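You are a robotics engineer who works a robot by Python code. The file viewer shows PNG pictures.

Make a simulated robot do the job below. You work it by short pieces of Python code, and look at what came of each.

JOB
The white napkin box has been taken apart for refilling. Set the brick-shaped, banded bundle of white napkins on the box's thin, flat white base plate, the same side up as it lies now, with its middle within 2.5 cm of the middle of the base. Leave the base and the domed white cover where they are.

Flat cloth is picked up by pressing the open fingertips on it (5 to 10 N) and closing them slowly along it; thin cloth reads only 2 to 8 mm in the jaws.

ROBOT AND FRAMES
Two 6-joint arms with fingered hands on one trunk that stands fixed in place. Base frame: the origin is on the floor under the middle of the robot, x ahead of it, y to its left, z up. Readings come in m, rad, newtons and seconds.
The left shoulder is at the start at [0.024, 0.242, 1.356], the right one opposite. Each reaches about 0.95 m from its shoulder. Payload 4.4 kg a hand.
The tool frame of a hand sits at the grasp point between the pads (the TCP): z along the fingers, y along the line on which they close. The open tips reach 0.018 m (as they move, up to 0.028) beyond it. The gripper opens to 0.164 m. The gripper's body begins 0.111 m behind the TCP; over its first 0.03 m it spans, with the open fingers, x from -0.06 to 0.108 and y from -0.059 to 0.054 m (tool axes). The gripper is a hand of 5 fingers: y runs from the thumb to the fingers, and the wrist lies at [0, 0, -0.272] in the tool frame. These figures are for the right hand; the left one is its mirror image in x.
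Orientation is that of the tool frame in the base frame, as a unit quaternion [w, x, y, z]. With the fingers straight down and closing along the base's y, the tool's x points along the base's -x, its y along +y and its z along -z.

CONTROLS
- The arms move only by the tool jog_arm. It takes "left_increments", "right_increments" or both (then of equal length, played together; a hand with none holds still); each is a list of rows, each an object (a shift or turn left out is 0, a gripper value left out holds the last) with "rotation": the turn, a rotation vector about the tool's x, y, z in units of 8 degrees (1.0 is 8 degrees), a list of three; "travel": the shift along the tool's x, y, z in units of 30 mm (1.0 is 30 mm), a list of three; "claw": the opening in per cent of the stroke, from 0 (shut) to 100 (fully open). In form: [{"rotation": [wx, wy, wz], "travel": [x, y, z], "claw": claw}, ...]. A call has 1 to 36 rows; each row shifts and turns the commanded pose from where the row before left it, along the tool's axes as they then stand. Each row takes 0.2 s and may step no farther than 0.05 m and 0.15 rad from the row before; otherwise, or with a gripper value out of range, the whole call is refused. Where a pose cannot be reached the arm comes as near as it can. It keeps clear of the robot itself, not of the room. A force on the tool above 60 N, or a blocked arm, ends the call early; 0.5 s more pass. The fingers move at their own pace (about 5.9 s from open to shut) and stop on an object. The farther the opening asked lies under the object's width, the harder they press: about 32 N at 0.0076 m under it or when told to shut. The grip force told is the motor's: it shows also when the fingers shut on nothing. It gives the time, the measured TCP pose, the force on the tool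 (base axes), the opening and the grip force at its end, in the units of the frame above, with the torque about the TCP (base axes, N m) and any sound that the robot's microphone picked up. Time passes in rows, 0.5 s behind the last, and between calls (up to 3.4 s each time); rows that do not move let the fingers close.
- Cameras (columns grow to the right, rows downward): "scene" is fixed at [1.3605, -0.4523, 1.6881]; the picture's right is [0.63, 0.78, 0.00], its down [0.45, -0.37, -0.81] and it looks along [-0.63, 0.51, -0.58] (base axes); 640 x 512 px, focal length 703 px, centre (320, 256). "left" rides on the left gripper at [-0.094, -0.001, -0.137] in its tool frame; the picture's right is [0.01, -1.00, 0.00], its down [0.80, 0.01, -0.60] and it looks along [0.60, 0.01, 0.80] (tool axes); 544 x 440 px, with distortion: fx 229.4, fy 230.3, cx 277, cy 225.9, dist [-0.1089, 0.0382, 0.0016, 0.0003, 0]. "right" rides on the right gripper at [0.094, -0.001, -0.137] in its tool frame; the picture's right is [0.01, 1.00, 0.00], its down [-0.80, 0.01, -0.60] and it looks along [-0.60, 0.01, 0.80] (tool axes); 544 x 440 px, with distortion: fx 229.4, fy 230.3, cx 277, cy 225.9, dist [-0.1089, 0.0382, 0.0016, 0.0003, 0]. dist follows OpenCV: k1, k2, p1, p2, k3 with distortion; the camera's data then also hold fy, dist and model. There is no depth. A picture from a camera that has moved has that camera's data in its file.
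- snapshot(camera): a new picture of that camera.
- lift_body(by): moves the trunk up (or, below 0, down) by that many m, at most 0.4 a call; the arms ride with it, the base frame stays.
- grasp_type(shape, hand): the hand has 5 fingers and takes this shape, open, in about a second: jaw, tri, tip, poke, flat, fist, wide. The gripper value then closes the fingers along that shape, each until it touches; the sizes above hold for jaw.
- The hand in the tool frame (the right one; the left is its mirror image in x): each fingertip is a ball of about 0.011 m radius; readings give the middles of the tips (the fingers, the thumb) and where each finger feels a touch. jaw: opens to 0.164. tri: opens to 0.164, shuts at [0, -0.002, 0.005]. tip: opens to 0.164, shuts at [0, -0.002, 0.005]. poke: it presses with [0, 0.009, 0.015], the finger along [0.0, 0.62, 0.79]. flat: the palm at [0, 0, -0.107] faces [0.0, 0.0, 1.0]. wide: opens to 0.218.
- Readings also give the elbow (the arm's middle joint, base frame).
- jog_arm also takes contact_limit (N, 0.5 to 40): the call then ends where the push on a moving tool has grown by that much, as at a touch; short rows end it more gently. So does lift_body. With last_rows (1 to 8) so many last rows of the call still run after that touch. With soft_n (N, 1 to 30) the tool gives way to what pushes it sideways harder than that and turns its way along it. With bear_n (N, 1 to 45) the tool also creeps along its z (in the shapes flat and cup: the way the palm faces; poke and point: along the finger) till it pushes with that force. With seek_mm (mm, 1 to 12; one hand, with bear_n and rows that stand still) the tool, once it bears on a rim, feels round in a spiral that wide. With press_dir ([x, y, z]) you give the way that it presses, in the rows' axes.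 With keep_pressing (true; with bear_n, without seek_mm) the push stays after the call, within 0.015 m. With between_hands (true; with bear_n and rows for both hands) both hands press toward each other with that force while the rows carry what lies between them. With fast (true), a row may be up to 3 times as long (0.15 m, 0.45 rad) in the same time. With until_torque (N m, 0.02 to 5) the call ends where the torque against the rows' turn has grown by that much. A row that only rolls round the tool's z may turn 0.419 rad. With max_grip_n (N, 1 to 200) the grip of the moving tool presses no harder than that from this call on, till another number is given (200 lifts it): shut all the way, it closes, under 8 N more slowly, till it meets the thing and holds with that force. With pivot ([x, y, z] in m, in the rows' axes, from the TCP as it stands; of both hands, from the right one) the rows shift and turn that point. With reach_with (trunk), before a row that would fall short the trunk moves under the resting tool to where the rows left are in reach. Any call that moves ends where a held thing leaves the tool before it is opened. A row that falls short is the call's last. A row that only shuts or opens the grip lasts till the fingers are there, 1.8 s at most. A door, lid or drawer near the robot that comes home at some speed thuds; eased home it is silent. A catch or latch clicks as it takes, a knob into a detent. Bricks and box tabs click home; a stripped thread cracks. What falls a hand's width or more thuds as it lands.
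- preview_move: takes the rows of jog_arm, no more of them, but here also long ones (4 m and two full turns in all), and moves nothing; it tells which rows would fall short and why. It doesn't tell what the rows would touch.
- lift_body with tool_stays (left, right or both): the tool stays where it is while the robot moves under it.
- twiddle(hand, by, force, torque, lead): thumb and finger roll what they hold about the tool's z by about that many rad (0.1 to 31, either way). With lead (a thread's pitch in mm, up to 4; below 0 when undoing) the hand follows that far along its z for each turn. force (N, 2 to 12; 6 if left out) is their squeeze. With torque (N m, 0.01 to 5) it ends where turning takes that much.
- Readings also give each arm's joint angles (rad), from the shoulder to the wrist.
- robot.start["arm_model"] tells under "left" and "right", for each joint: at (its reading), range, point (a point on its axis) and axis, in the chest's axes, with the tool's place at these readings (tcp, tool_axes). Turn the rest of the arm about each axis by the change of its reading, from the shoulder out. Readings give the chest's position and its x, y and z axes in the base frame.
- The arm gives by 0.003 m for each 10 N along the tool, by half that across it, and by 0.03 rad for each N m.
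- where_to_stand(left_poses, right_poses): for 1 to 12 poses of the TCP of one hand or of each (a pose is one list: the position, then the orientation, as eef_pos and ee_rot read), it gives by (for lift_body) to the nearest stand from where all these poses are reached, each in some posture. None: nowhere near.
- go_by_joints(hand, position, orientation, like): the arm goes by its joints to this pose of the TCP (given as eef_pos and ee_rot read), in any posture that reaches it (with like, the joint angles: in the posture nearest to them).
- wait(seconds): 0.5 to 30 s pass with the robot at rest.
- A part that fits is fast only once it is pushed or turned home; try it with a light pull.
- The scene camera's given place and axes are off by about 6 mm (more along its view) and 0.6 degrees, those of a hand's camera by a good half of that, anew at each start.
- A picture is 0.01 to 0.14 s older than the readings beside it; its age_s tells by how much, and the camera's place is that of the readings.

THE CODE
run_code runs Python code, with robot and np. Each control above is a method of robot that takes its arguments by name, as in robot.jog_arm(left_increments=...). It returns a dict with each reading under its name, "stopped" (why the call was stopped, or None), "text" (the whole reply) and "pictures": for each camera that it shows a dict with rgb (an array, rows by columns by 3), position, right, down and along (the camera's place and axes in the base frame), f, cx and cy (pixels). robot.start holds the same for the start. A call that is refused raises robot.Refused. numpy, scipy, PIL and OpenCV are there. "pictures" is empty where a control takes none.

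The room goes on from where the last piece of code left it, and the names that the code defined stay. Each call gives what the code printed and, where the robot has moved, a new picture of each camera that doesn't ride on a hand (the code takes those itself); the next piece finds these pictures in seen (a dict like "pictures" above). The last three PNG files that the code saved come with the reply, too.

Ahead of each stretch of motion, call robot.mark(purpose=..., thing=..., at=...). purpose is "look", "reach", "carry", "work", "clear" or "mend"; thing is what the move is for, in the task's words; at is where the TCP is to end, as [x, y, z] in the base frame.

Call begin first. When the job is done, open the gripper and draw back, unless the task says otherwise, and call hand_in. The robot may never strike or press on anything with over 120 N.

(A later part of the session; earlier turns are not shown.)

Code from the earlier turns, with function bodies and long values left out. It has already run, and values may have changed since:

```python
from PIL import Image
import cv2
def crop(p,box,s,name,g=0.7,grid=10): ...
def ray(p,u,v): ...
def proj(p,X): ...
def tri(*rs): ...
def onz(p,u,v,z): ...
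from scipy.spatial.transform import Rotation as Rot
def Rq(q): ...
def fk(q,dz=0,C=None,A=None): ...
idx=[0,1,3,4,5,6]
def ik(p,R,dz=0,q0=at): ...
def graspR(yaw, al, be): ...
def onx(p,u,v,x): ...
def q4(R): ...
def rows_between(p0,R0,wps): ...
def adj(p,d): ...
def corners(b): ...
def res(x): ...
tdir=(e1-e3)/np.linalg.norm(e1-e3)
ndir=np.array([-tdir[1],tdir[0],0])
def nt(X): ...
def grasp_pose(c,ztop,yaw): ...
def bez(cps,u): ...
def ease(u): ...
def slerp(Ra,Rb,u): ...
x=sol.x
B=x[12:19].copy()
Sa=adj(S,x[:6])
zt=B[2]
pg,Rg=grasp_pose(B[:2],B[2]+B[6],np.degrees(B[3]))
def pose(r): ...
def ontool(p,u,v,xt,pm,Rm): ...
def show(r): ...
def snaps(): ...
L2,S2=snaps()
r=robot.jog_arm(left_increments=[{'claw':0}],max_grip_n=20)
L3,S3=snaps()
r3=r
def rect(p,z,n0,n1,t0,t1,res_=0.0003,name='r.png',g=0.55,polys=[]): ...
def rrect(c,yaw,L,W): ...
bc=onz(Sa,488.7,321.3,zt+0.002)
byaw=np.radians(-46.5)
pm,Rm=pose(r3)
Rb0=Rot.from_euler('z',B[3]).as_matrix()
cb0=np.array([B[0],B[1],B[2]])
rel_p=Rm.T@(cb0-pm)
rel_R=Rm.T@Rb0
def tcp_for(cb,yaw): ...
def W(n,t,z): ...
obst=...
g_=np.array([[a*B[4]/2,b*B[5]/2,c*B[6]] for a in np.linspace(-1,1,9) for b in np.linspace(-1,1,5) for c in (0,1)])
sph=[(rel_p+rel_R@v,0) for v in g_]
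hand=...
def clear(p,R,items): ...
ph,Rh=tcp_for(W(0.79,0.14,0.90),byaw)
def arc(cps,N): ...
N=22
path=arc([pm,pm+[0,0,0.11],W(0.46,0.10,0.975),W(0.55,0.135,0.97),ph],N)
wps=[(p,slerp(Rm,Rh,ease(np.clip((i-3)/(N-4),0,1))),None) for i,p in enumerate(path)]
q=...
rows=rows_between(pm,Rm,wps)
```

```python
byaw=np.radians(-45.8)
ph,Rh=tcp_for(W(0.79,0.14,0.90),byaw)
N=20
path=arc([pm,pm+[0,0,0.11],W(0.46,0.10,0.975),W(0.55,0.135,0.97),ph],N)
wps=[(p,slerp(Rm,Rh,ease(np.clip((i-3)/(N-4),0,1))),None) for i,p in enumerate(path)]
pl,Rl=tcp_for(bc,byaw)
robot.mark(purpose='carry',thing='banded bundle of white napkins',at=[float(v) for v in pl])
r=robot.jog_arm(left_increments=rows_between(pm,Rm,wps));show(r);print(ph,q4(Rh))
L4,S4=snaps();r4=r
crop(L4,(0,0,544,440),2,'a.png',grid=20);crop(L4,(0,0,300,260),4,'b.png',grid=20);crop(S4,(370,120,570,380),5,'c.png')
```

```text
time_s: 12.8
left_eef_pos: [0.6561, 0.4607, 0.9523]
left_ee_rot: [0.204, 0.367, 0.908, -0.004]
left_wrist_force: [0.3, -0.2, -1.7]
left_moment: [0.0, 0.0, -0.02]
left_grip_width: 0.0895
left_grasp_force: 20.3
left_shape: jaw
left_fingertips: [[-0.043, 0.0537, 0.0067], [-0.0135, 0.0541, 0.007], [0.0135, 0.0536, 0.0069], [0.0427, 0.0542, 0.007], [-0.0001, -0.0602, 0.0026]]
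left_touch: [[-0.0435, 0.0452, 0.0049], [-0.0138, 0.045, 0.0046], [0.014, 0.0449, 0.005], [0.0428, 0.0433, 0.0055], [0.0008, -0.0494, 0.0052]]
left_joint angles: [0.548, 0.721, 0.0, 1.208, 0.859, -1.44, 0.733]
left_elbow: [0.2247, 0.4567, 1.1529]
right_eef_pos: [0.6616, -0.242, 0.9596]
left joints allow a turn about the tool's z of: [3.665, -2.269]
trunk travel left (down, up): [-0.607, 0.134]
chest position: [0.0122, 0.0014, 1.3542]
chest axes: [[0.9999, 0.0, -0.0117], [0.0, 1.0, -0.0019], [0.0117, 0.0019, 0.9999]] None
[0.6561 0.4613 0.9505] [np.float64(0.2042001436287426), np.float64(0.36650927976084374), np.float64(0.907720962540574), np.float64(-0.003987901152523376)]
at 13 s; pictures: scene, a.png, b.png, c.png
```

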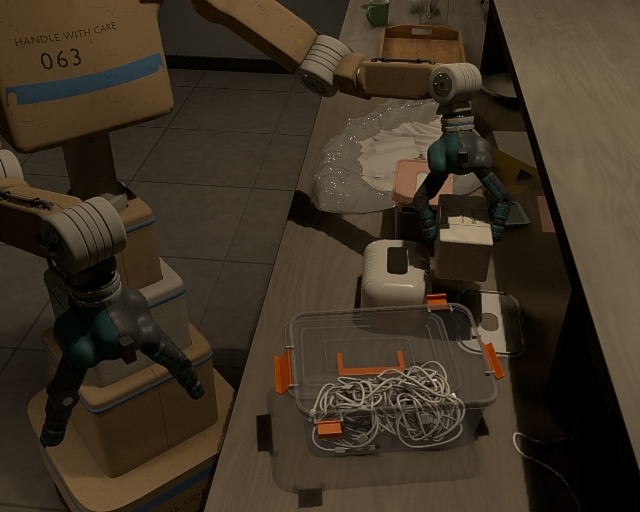

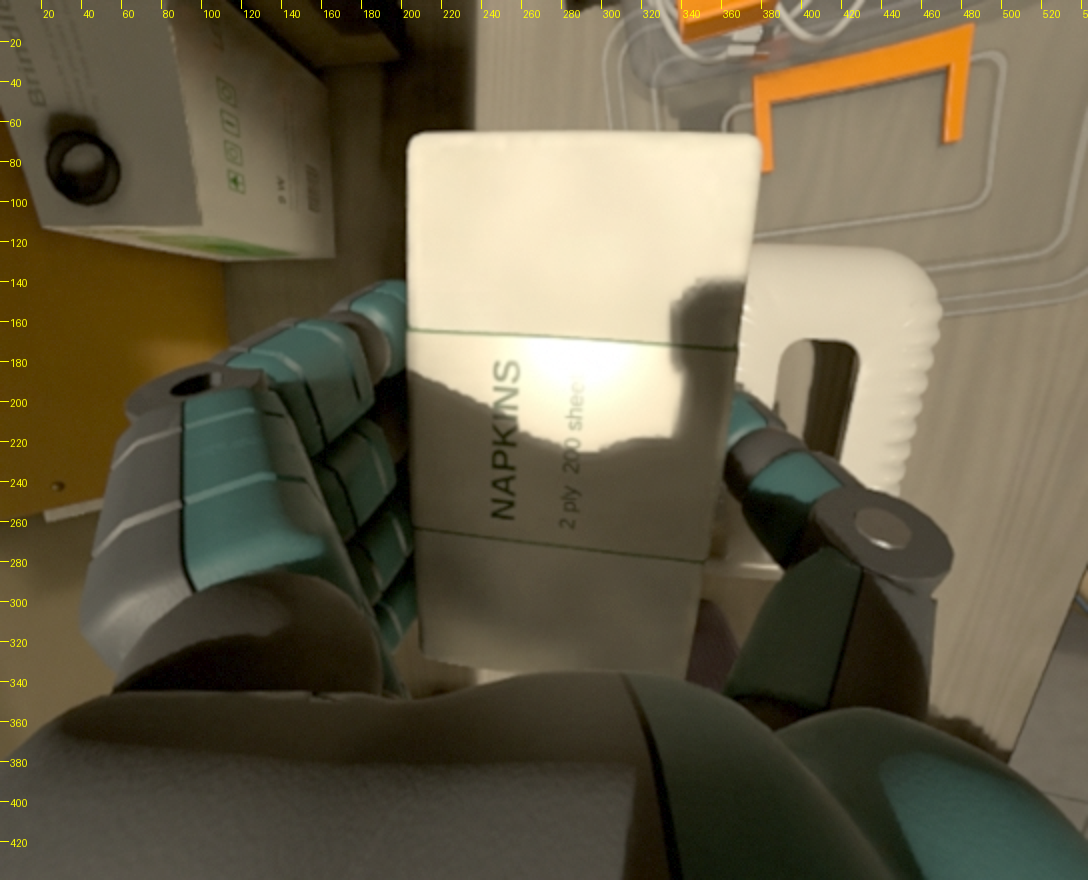

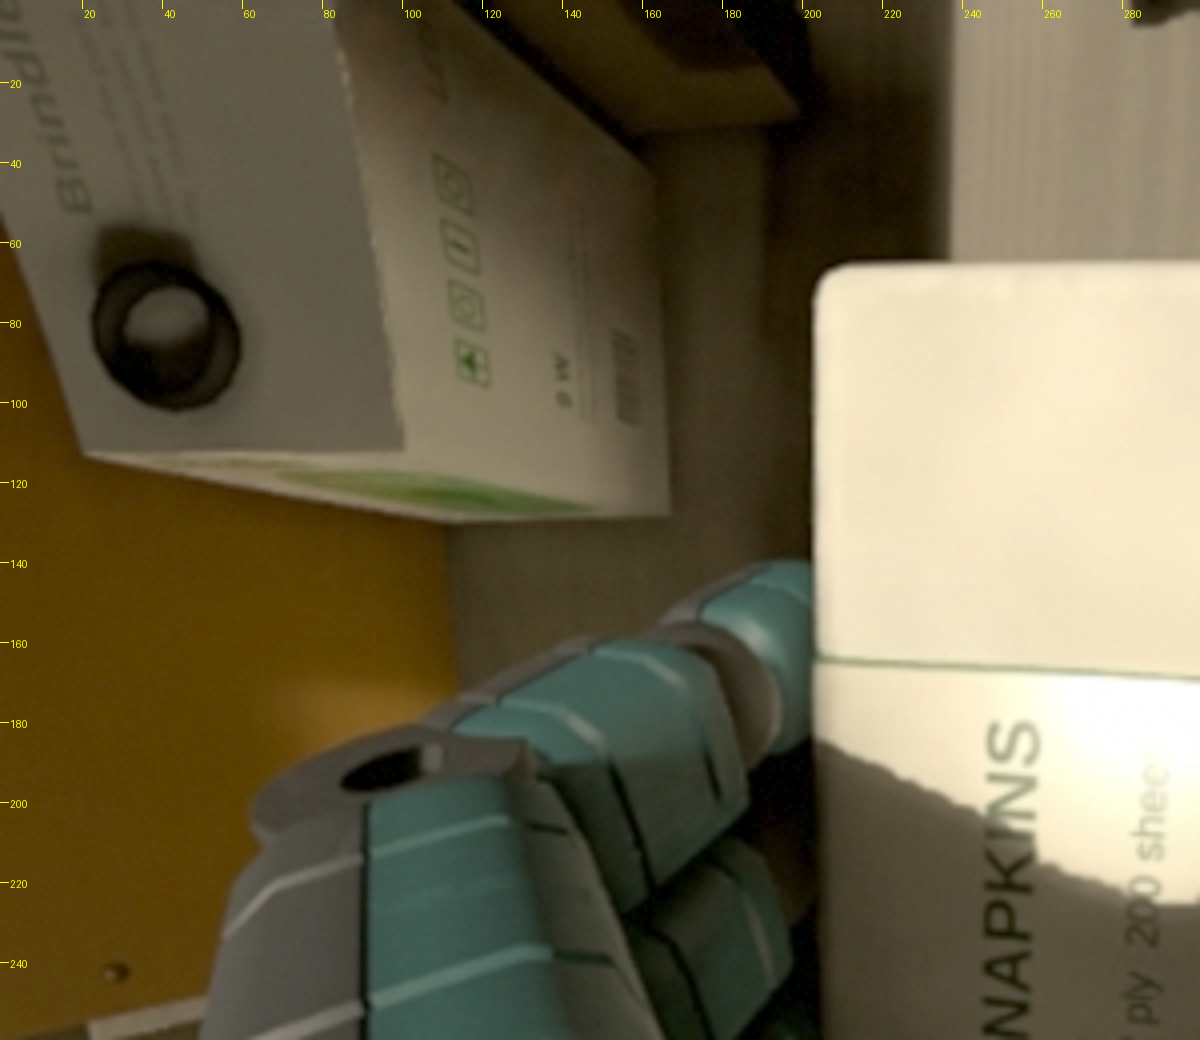

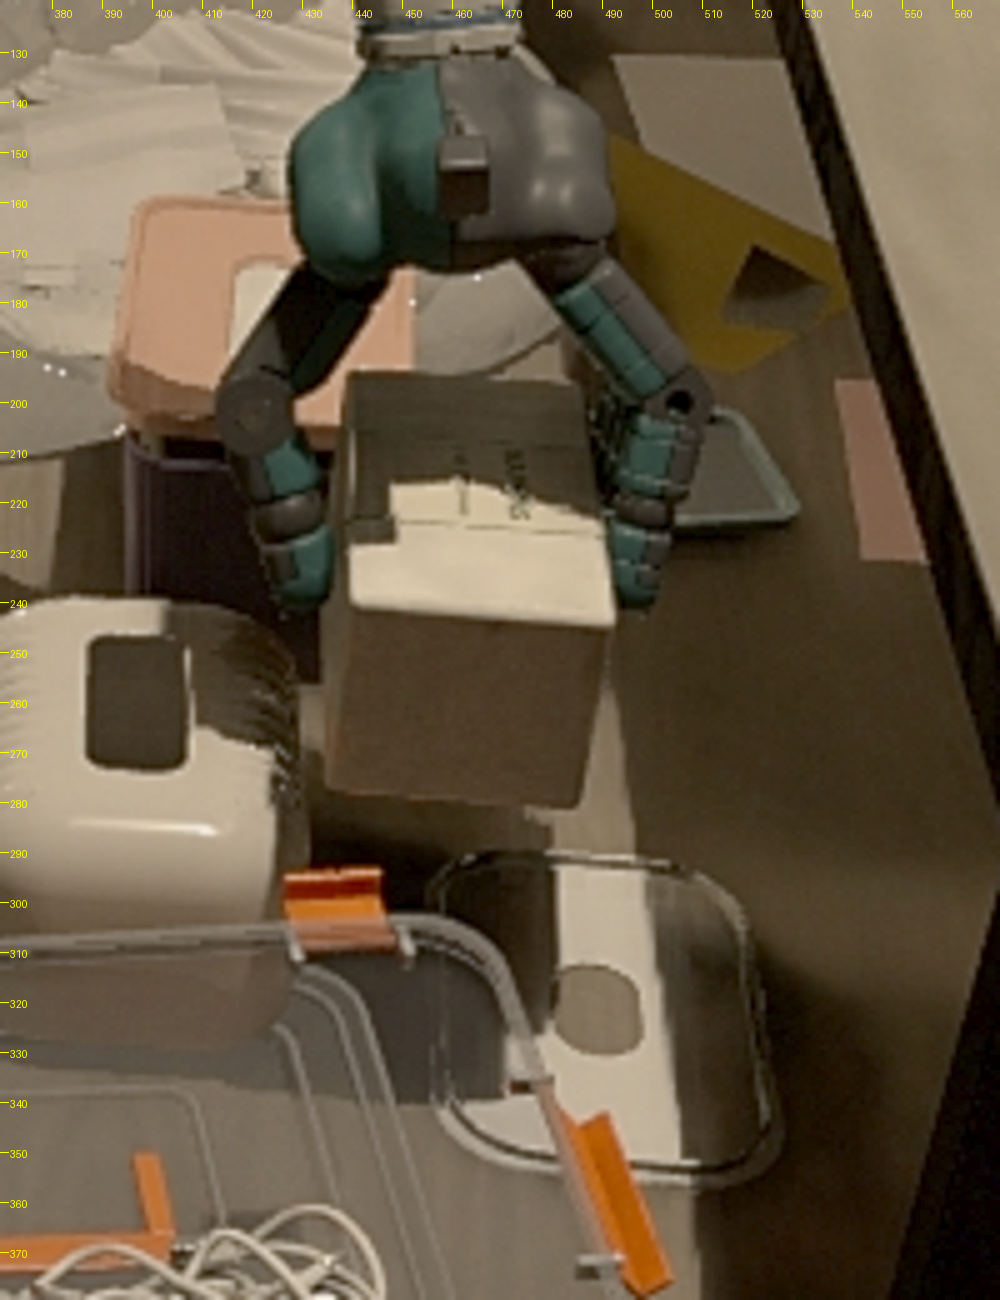

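```python
La4=adj(L4,x[6:12])
for n,a,b in [('latch R',(445.3,293.3),(340,18)),('latch L',(426.7,294.6),(387,4)),('handle L',(339,352),(476,70)),('handle R',(399,350),(383,84)),('dome slot near',(397,274),(411,169)),('sup',(542,402),(199,29))]:
    X,e=tri(ray(Sa,*a),ray(La4,*b));print(n,nt(X),np.round(e,4))
for uv in [(166,128),(163,43),(237,30),(199,29)]: print(uv,nt(onz(La4,*uv,zt)))
for z in [0.9,0.93,0.96]: print(nt(onz(La4,100,112,z)))
print(nt(La4['position']))
def held(r):
    p,R=pose(r);c=corners(B);return {k:p+R@(Rm.T@(v-pm)) for k,v in c.items()}
h=held(r4);print({k:proj(Sa,v)[0].round(1) for k,v in h.items()})
def avg(cam,n=8):
    ps=[robot.snapshot(camera=cam)['pictures'][cam] for _ in range(n)];q=dict(ps[0]);q['rgb']=np.mean([p['rgb'].astype(float) for p in ps],0).round().astype(np.uint8);return q
S4=avg('scene')
from PIL import ImageDraw
def over(p,cam,box,s,name,pts_,g=0.6):
    im=crop(p,box,s,name,g=g);d=ImageDraw.Draw(im)
    for u,v in proj(cam,np.array(pts_)):
        X=(u-box[0]+.5)*s;Y=(v-box[1]+.5)*s;d.ellipse([X-2,Y-2,X+2,Y+2],fill='red')
    im.save(name)
over(S4,Sa,(415,180,510,290),10,'a.png',list(h.values()))
crop(L4,(280,0,544,200),4,'b.png')
```

```text
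latch R [0.7581 0.2845 0.913 ] [0.0005 0.0005]
latch L [0.7253 0.2921 0.9131] [0.0006 0.0006]
handle L [0.5738 0.3035 0.7697] [0.001 0.001]
handle R [0.6859 0.2852 0.77  ] [0.0011 0.0011]
dome slot near [0.673  0.1754 0.8669] [0.0009 0.0009]
sup [0.9473 0.3693 0.7531] [0.0042 0.0042]
(166, 128) [1.0077 0.2261 0.763 ]
(163, 43) [1.0061 0.3496 0.763 ]
(237, 30) [0.8892 0.3595 0.763 ]
(199, 29) [0.9469 0.3643 0.763 ]
[0.9921 0.2224 0.9   ]
[0.9612 0.2153 0.93  ]
[0.9302 0.2083 0.96  ]
[0.7714 0.1721 1.1139]
{'bFR': array([480.7, 231. ]), 'FR': array([486.4, 195.9]), 'bNR': array([486., 281.]), 'NR': array([492.5, 244. ]), 'bNL': array([434.6, 277. ]), 'NL': array([439.1, 240.1]), 'bFL': array([434.2, 227.7]), 'FL': array([438.2, 192.7])}
at 13 s; pictures: a.png, b.png
```

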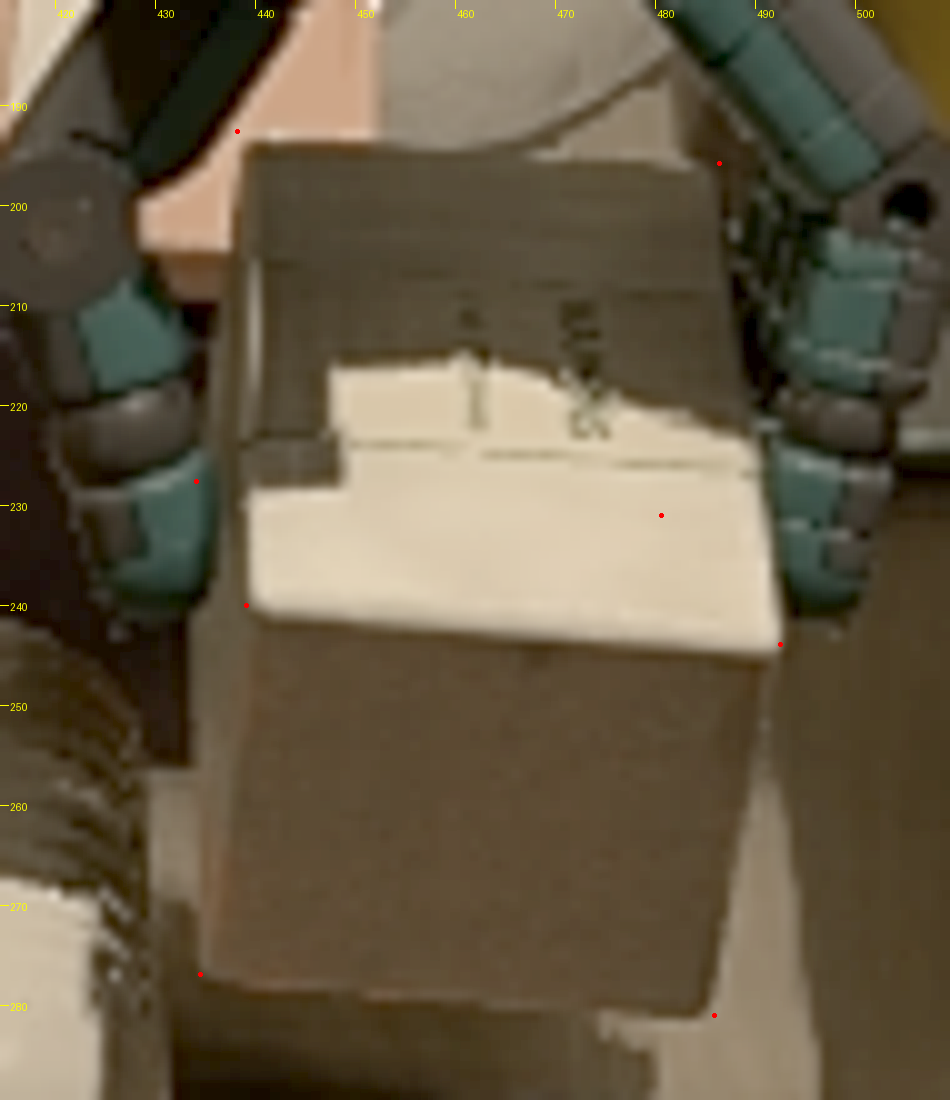

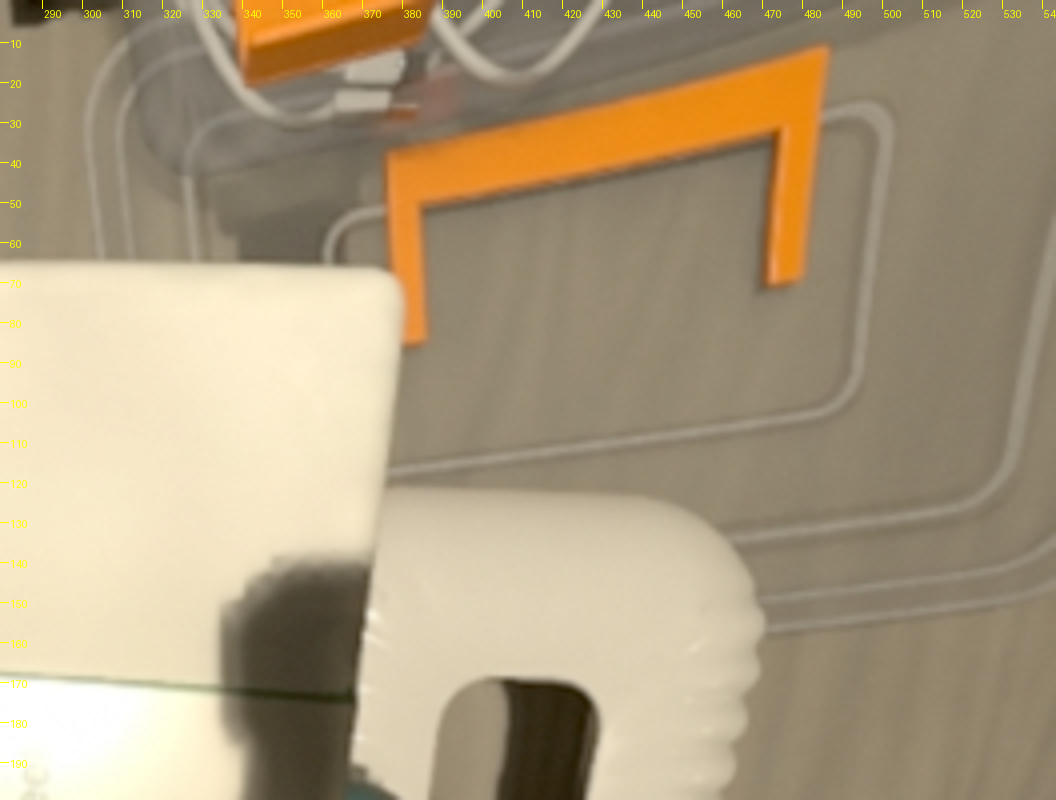

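```python
robot.mark(purpose='carry',thing='banded bundle of white napkins',at=[float(v) for v in pl])
r=robot.lift_body(by=-0.15,tool_stays='left');show(r);print(r['right_wrist_force'])
r5=r;L5=avg('left',4);S5=avg('scene')
h=held(r5)
over(S5,Sa,(415,180,510,290),10,'a.png',list(h.values()))
over(L5,adj(L5,x[6:12]),(100,0,480,380),3,'b.png',list(h.values()))
obst['bin']=([0.48,0.282,0],[0.82,0.6,0.915]);obst['dome'][1][2]=0.867
p5,R5=pose(r5)
N=12
pa=pl+[0,0,0.022]
path=arc([p5,W(0.845,0.162,0.95),W(*nt(pl)[:2],0.92),pa],N)
wps=[(p,slerp(R5,Rl,ease((i+1)/N)),None) for i,p in enumerate(path)]
for p,R,_ in wps: print(nt(p).round(3),clear(p,R,sph+hand))
print(robot.preview_move(left_increments=rows_between(p5,R5,wps+[(pl-[0,0,0.006],Rl)]))['text'])
```

```text
time_s: 15.7
left_eef_pos: [0.6551, 0.4606, 0.9534]
left_ee_rot: [0.204, 0.367, 0.908, -0.004]
left_wrist_force: [-0.2, -0.1, -1.4]
left_moment: [0.02, 0.0, 0.02]
left_grip_width: 0.0895
left_grasp_force: 20.5
left_shape: jaw
left_fingertips: [[-0.043, 0.0537, 0.0067], [-0.0135, 0.0541, 0.007], [0.0135, 0.0536, 0.0069], [0.0427, 0.0542, 0.007], [-0.0001, -0.0602, 0.0026]]
left_touch: [[-0.0429, 0.0451, 0.0051], [-0.0136, 0.0453, 0.0053], [0.014, 0.045, 0.0047], [0.043, 0.0438, 0.0051], [0.0002, -0.0501, 0.0057]]
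left_joint angles: [0.702, 0.897, 0.0, 1.37, 1.005, -1.684, 0.894]
left_elbow: [0.249, 0.4904, 1.0639]
right_eef_pos: [0.6616, -0.2421, 0.8104]
trunk travel left (down, up): [-0.457, 0.284]
chest position: [0.018, 0.0026, 1.2044]
chest axes: [[0.9992, -0.0001, -0.0401], [0.0, 1.0, -0.0021], [0.0401, 0.0021, 0.9992]] None
[0.0, -0.2, 0.4]
[0.792 0.136 0.953] {'dome': 0.036, 'pink': 0.082, 'bin': 0.057, 'shelf': 0.064, 'sup': 0.174}
[0.8   0.14  0.952] {'dome': 0.036, 'pink': 0.086, 'bin': 0.053, 'shelf': 0.056, 'sup': 0.167}
[0.812 0.146 0.95 ] {'dome': 0.038, 'pink': 0.092, 'bin': 0.047, 'shelf': 0.044, 'sup': 0.156}
[0.827 0.153 0.944] {'dome': 0.043, 'pink': 0.099, 'bin': 0.041, 'shelf': 0.03, 'sup': 0.143}
[0.841 0.159 0.934] {'dome': 0.05, 'pink': 0.105, 'bin': 0.034, 'shelf': 0.016, 'sup': 0.131}
[0.852 0.164 0.918] {'dome': 0.048, 'pink': 0.111, 'bin': 0.029, 'shelf': 0.005, 'sup': 0.122}
[0.858 0.167 0.899] {'dome': 0.044, 'pink': 0.115, 'bin': 0.026, 'shelf': 0.011, 'sup': 0.117}
[0.862 0.169 0.88 ] {'dome': 0.044, 'pink': 0.117, 'bin': 0.025, 'shelf': 0.021, 'sup': 0.115}
[0.863 0.17  0.863] {'dome': 0.038, 'pink': 0.118, 'bin': 0.024, 'shelf': 0.031, 'sup': 0.114}
[0.864 0.17  0.85 ] {'dome': 0.03, 'pink': 0.118, 'bin': 0.024, 'shelf': 0.036, 'sup': 0.114}
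[0.864 0.17  0.841] {'dome': 0.025, 'pink': 0.118, 'bin': 0.024, 'shelf': 0.038, 'sup': 0.114}
[0.864 0.17  0.838] {'dome': 0.024, 'pink': 0.118, 'bin': 0.024, 'shelf': 0.04, 'sup': 0.114}
every row is in reach
left fingertips at the last pose, as now bent (base frame): [[0.8, 0.497, 0.827], [0.781, 0.517, 0.816], [0.763, 0.535, 0.806], [0.745, 0.555, 0.795], [0.694, 0.443, 0.798]]
at 16 s; pictures: scene, a.png, b.png
```

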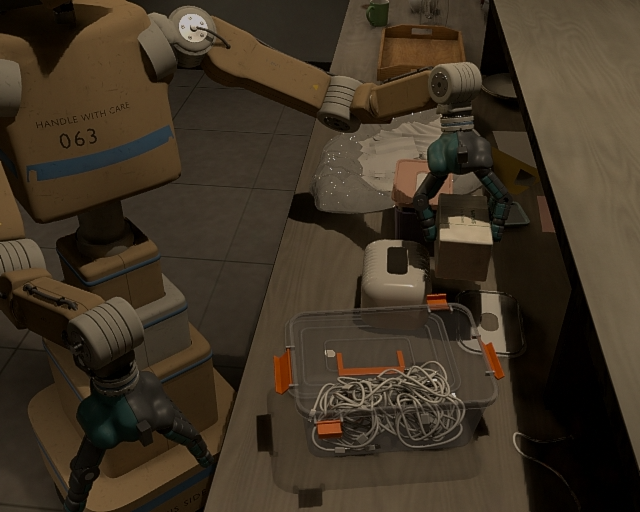

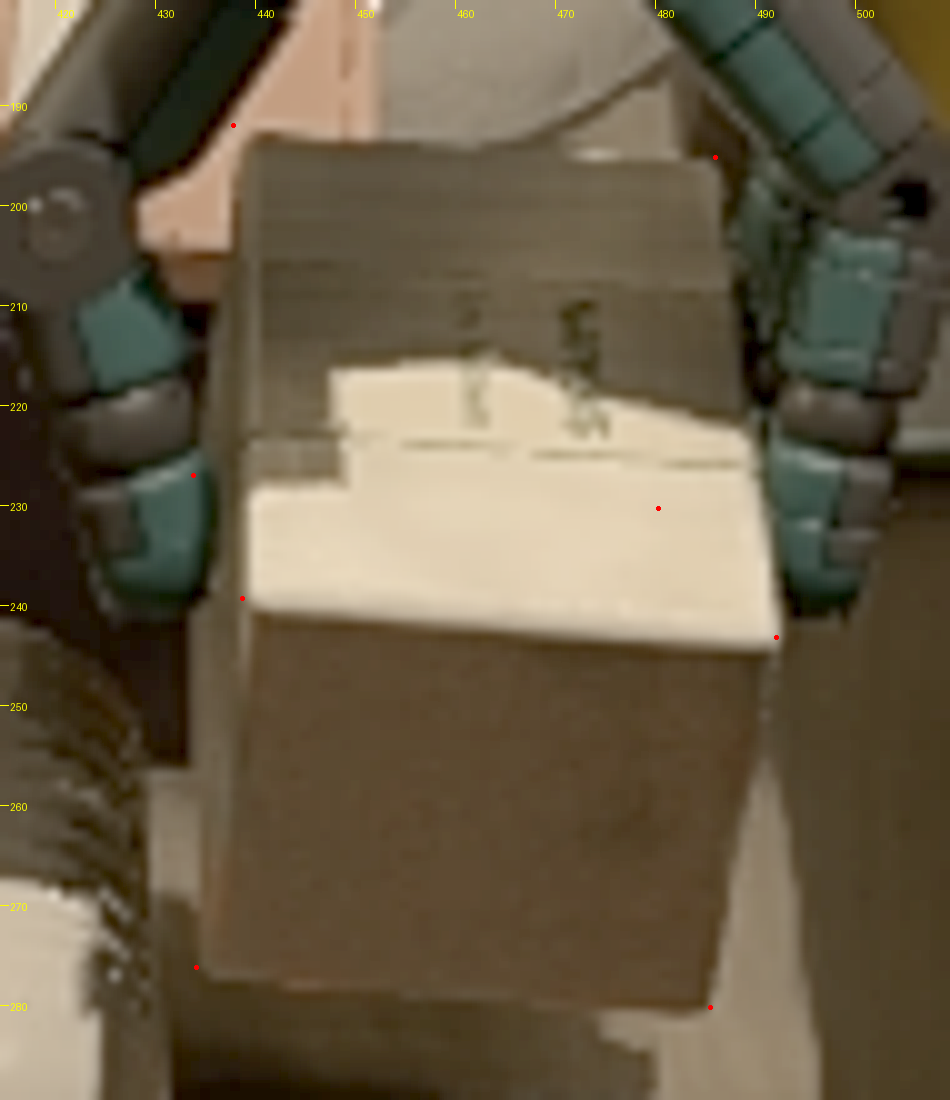

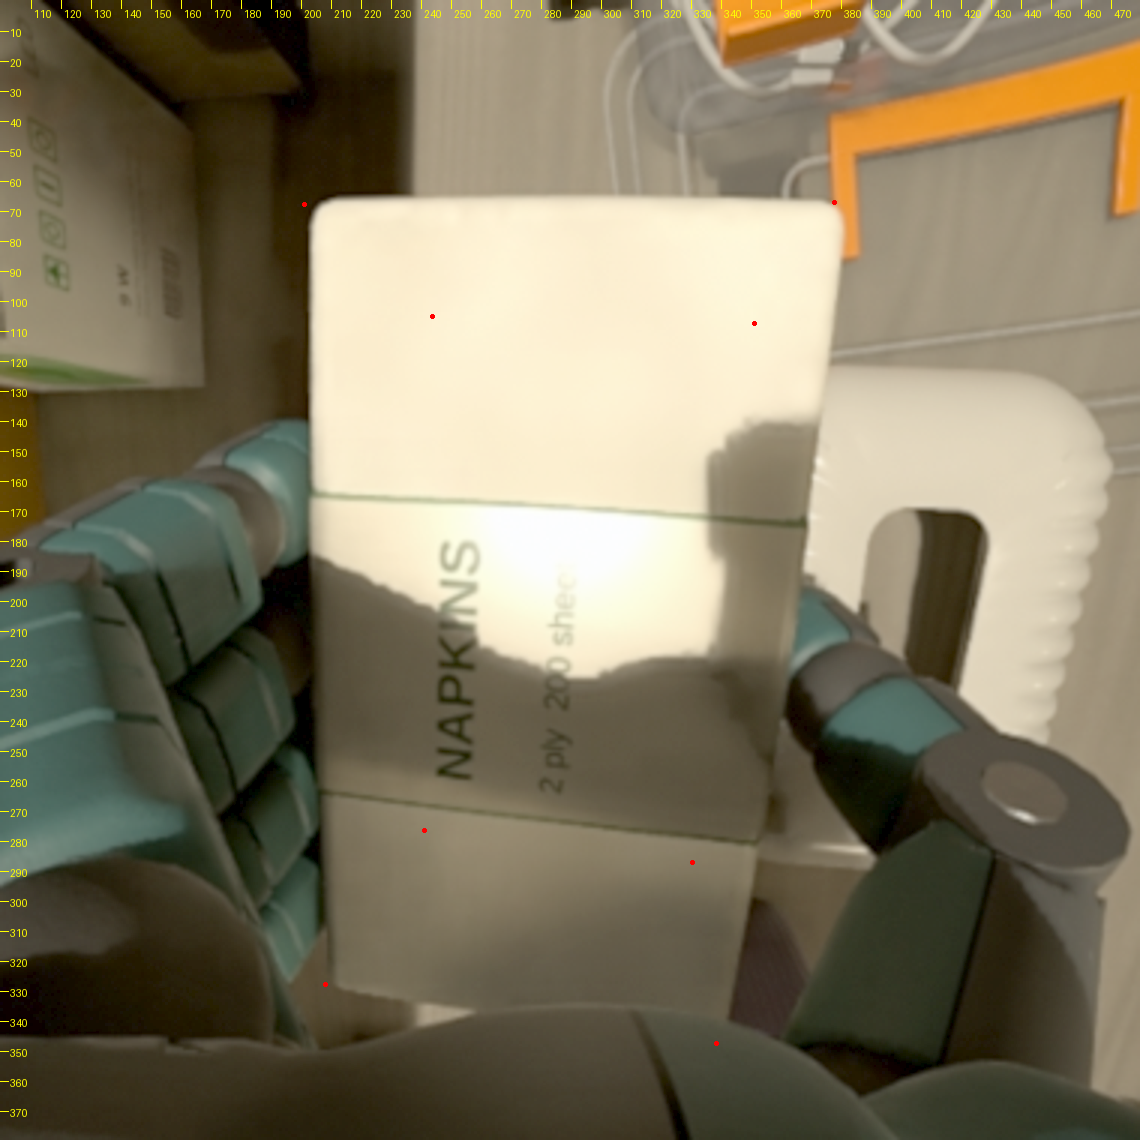

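```python
best=None
pa=pl+[0,0,0.016]
import itertools
for n1,z1,n2,z2 in itertools.product([0.81,0.825,0.84],[0.92,0.94],[0.835,0.85,0.86],[0.85,0.865,0.88]):
    cps=[p5,W(n1,0.15,z1),W(n2,0.167,z2),pa]
    pth=[bez(cps,u) for u in np.linspace(0,0.85,12)]
    cl=[clear(p,Rl,sph+hand) for p in pth]
    sc=min(min(c['dome'] for c in cl),min(c['shelf'] for c in cl)-0.005)
    if best is None or sc>best[0]: best=(sc,cps,(n1,z1,n2,z2))
print(best[0],best[2])
N=12;path=arc(best[1],N)
wps=[(p,slerp(R5,Rl,ease((i+1)/N)),None) for i,p in enumerate(path)]
for p,R,_ in wps: print(nt(p).round(3),clear(p,R,sph+hand))
print(robot.preview_move(left_increments=rows_between(p5,R5,wps))['text'])
```

```text
0.023 (0.825, 0.92, 0.85, 0.88)
[0.791 0.135 0.951] {'dome': 0.034, 'pink': 0.081, 'bin': 0.057, 'shelf': 0.065, 'sup': 0.175}
[0.797 0.138 0.946] {'dome': 0.029, 'pink': 0.084, 'bin': 0.055, 'shelf': 0.059, 'sup': 0.17}
[0.805 0.142 0.938] {'dome': 0.023, 'pink': 0.088, 'bin': 0.051, 'shelf': 0.052, 'sup': 0.163}
[0.815 0.146 0.927] {'dome': 0.023, 'pink': 0.093, 'bin': 0.047, 'shelf': 0.042, 'sup': 0.154}
[0.825 0.152 0.913] {'dome': 0.027, 'pink': 0.098, 'bin': 0.042, 'shelf': 0.033, 'sup': 0.144}
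[0.835 0.157 0.898] {'dome': 0.023, 'pink': 0.103, 'bin': 0.037, 'shelf': 0.028, 'sup': 0.136}
[0.843 0.161 0.883] {'dome': 0.026, 'pink': 0.108, 'bin': 0.032, 'shelf': 0.032, 'sup': 0.128}
[0.851 0.165 0.868] {'dome': 0.033, 'pink': 0.112, 'bin': 0.028, 'shelf': 0.037, 'sup': 0.122}
[0.857 0.168 0.854] {'dome': 0.026, 'pink': 0.115, 'bin': 0.026, 'shelf': 0.042, 'sup': 0.118}
[0.861 0.169 0.842] {'dome': 0.023, 'pink': 0.116, 'bin': 0.024, 'shelf': 0.041, 'sup': 0.115}
[0.863 0.17  0.834] {'dome': 0.023, 'pink': 0.116, 'bin': 0.024, 'shelf': 0.042, 'sup': 0.114}
[0.864 0.17  0.832] {'dome': 0.023, 'pink': 0.117, 'bin': 0.024, 'shelf': 0.043, 'sup': 0.114}
every row is in reach
left fingertips at the last pose, as now bent (base frame): [[0.8, 0.497, 0.849], [0.781, 0.517, 0.838], [0.763, 0.535, 0.828], [0.745, 0.555, 0.817], [0.694, 0.443, 0.82]]
at 16 s; pictures: scene
```

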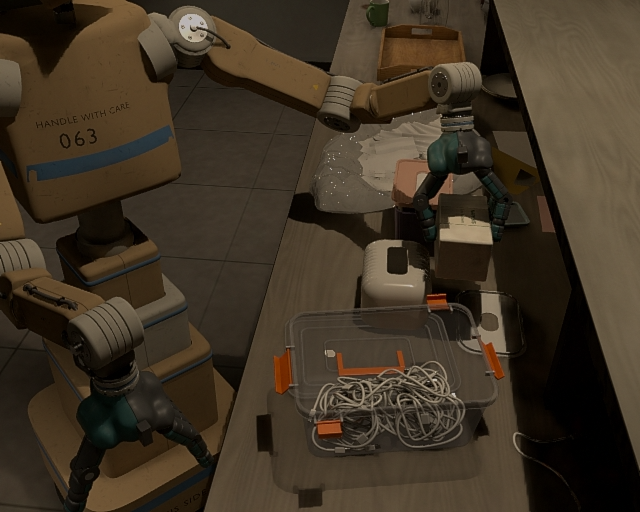

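```python
robot.mark(purpose='carry',thing='banded bundle of white napkins',at=[float(v) for v in pl])
r=robot.jog_arm(left_increments=rows_between(p5,R5,wps));show(r);print(pa,q4(Rl))
r6=r;L6=avg('left',4);S6=avg('scene')
h=held(r6);print({k:nt(v) for k,v in h.items()})
over(S6,Sa,(435,240,545,370),9,'a.png',list(h.values()),g=0.45)
over(L6,adj(L6,x[6:12]),(0,0,544,440),2,'b.png',list(h.values()))
rect(Sa,zt+0.003,0.78,0.95,0.06,0.29,res_=0.0002,name='c.png',g=0.45,polys=[[h[k] for k in ['bFR','bNR','bNL','bFL']]])
```

```text
time_s: 18.3
left_eef_pos: [0.7339, 0.488, 0.829]
left_ee_rot: [0.203, 0.367, 0.908, -0.005]
left_wrist_force: [-0.2, 0.3, -1.2]
left_moment: [0.04, 0.02, -0.02]
left_grip_width: 0.0895
left_grasp_force: 20.2
left_shape: jaw
left_fingertips: [[-0.043, 0.0537, 0.0067], [-0.0135, 0.0541, 0.007], [0.0135, 0.0536, 0.0069], [0.0427, 0.0542, 0.007], [-0.0001, -0.0602, 0.0026]]
left_touch: [[-0.0427, 0.0453, 0.0052], [-0.0142, 0.046, 0.0055], [0.0143, 0.045, 0.0046], [0.0431, 0.0444, 0.0046], [0.0001, -0.0493, 0.0051]]
left_joint angles: [0.899, 0.705, 0.0, 0.698, 0.806, -1.363, 0.515]
left_elbow: [0.3147, 0.4277, 1.0743]
right_eef_pos: [0.6616, -0.2413, 0.8105]
left joints allow a turn about the tool's z of: [3.491, -2.443]
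trunk travel left (down, up): [-0.457, 0.284]
chest position: [0.0182, 0.0016, 1.2037]
chest axes: [[0.9992, -0.0001, -0.0408], [0.0, 1.0, -0.002], [0.0408, 0.002, 0.9992]] None
[0.733  0.4879 0.8315] [np.float64(0.2042001436287426), np.float64(0.36650927976084374), np.float64(0.907720962540574), np.float64(-0.003987901152523376)]
{'bFR': array([0.9115, 0.0926, 0.7785]), 'FR': array([0.9118, 0.0927, 0.861 ]), 'bNR': array([0.9097, 0.2599, 0.7782]), 'NR': array([0.9099, 0.26  , 0.8607]), 'bNL': array([0.8162, 0.2589, 0.7785]), 'NL': array([0.8164, 0.259 , 0.8609]), 'bFL': array([0.8181, 0.0916, 0.7788]), 'FL': array([0.8183, 0.0917, 0.8612])}
at 18 s; pictures: scene, a.png, b.png, c.png
```

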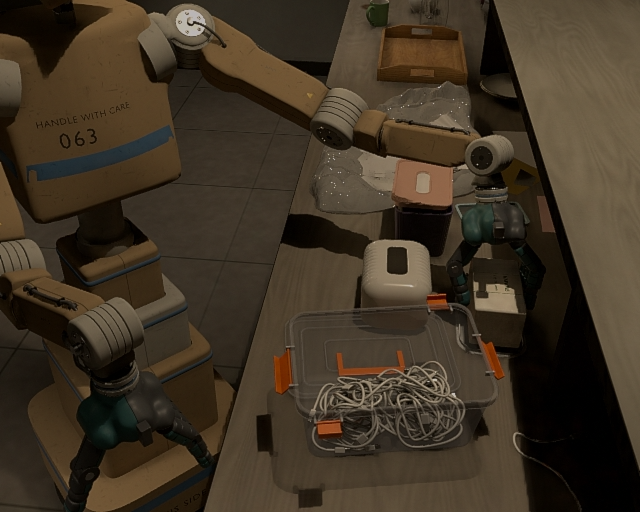

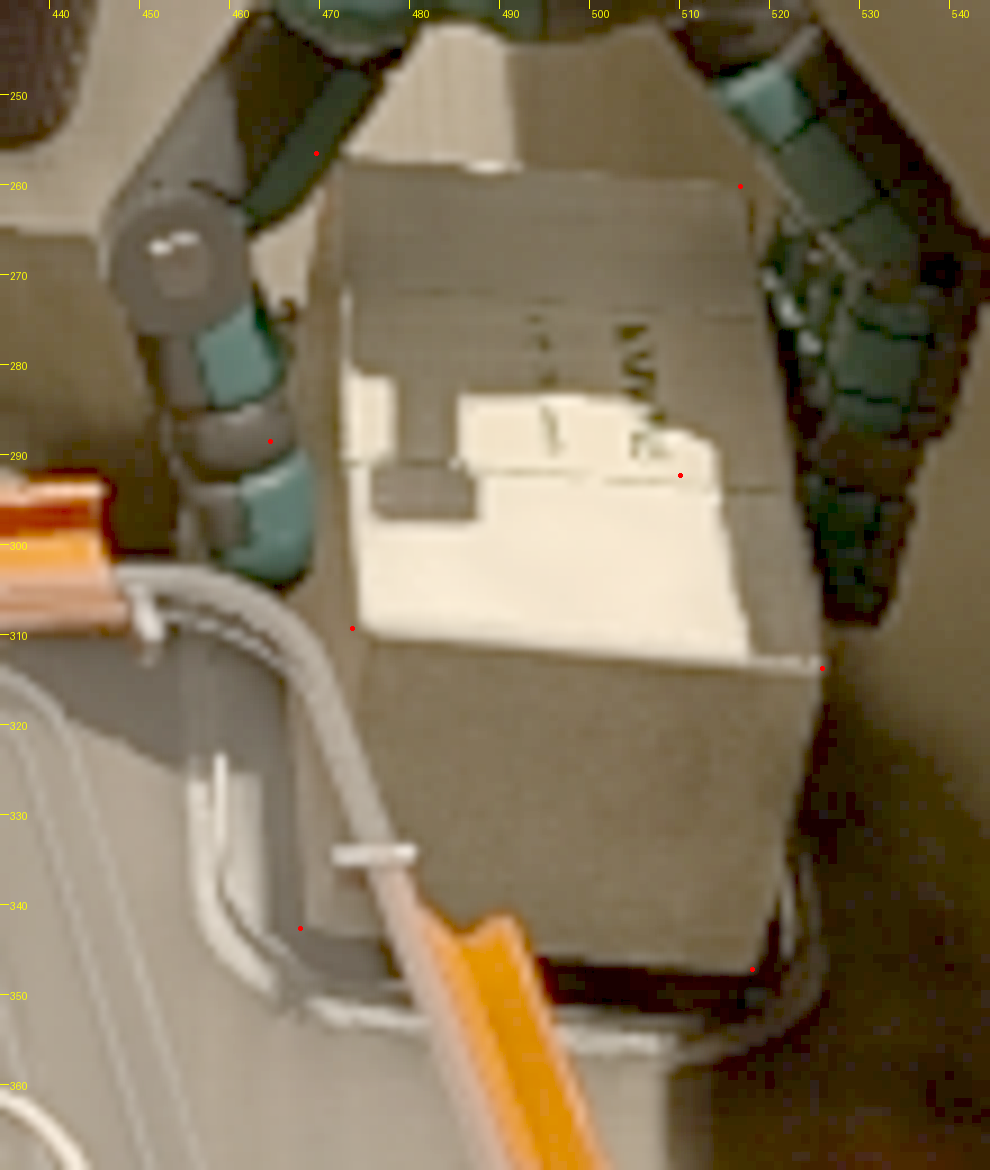

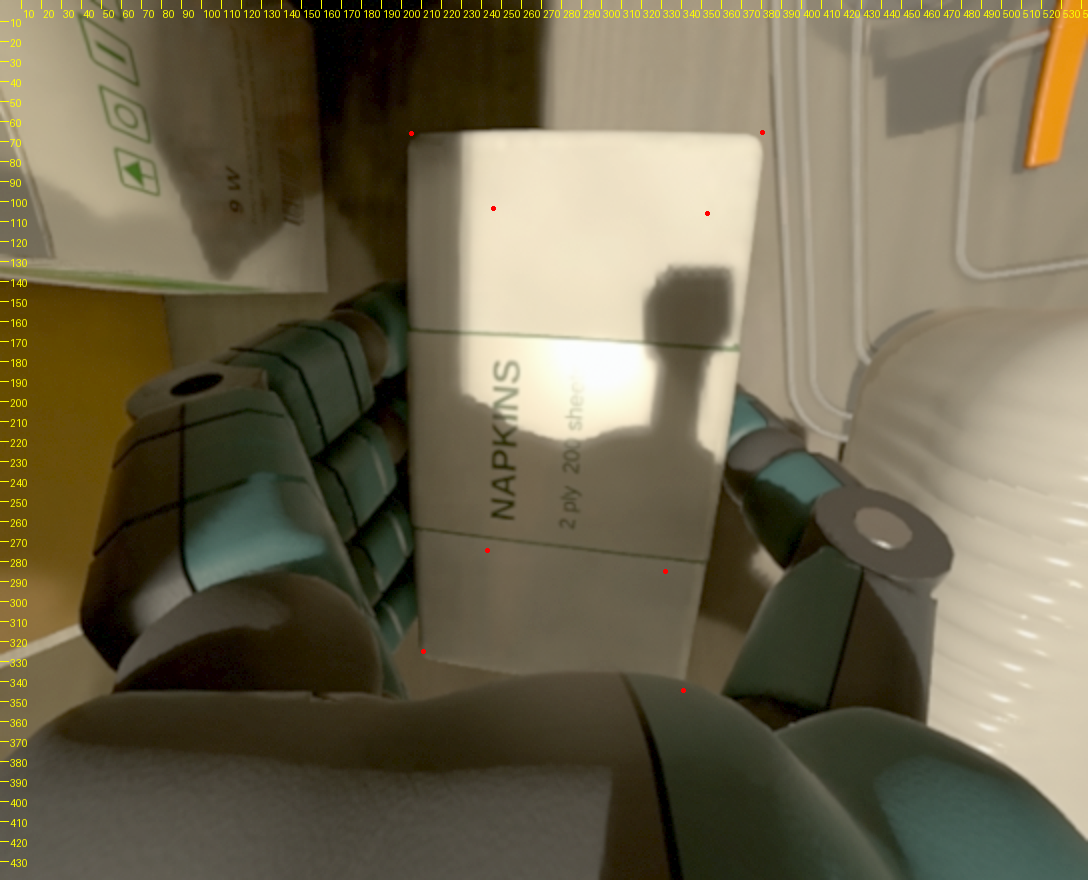

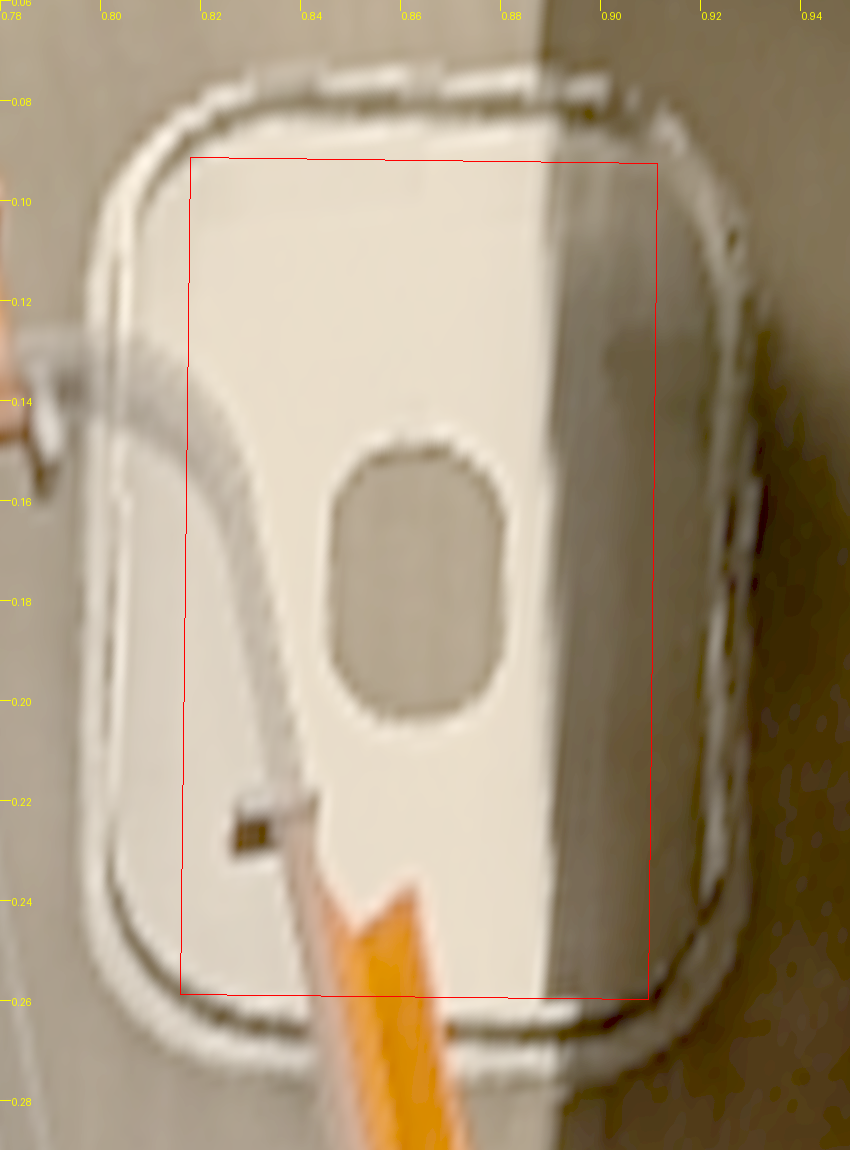

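```python
p6,R6=pose(r6)
dzs=[0.004,0.008,0.0105,0.0125,0.0145,0.0165,0.0185,0.0205]
wps=[(p6+[0,0,-d]-0.0008*ndir*min(1,d/0.008),R6,None) for d in dzs]
robot.mark(purpose='carry',thing='banded bundle of white napkins',at=[float(v) for v in pl])
r=robot.jog_arm(left_increments=rows_between(p6,R6,wps),contact_limit=3.0);show(r)
r7=r;L7=avg('left',4);S7=avg('scene')
h=held(r7);print({k:nt(v) for k,v in h.items()})
over(S7,Sa,(435,240,545,370),9,'a.png',list(h.values()),g=0.45)
over(L7,adj(L7,x[6:12]),(0,0,544,440),2,'b.png',list(h.values()))
```

```text
time_s: 20.0
left_eef_pos: [0.7348, 0.4866, 0.8195]
left_ee_rot: [0.205, 0.367, 0.907, -0.005]
left_wrist_force: [-0.3, -0.5, -0.6]
left_moment: [-0.08, -0.05, 0.03]
left_grip_width: 0.0894
left_grasp_force: 19.9
left_shape: jaw
left_fingertips: [[-0.043, 0.0537, 0.0067], [-0.0135, 0.0541, 0.007], [0.0135, 0.0536, 0.0069], [0.0427, 0.0542, 0.007], [-0.0001, -0.0602, 0.0026]]
left_touch: [[-0.0438, 0.045, 0.0048], [-0.015, 0.0453, 0.0047], [0.0146, 0.0448, 0.0052], [0.0428, 0.0449, 0.0048], [-0.0004, -0.0503, 0.005]]
left_joint angles: [0.894, 0.695, 0.0, 0.684, 0.805, -1.342, 0.508]
left_elbow: [0.3134, 0.4242, 1.0681]
right_eef_pos: [0.6617, -0.2414, 0.8105]
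left joints allow a turn about the tool's z of: [3.491, -2.443]
trunk travel left (down, up): [-0.457, 0.285]
chest position: [0.0179, 0.0014, 1.2037]
chest axes: [[0.9992, -0.0001, -0.0405], [0.0, 1.0, -0.0018], [0.0405, 0.0018, 0.9992]]
stopped in row 6 (left hand): the force on the tool changed by as much as was asked; the commanded pose now lies on the row's line, as far along as the tool got stopped in row 6 (left hand): the force on the tool changed by as much as was asked; the commanded pose now lies on the row's line, as far along as the tool got
{'bFR': array([0.9113, 0.0945, 0.7688]), 'FR': array([0.9114, 0.0943, 0.8512]), 'bNR': array([0.9093, 0.2618, 0.7692]), 'NR': array([0.9094, 0.2616, 0.8516]), 'bNL': array([0.8159, 0.2607, 0.7692]), 'NL': array([0.8159, 0.2605, 0.8517]), 'bFL': array([0.8179, 0.0934, 0.7689]), 'FL': array([0.8179, 0.0932, 0.8513])}
at 20 s; pictures: scene, a.png, b.png
```

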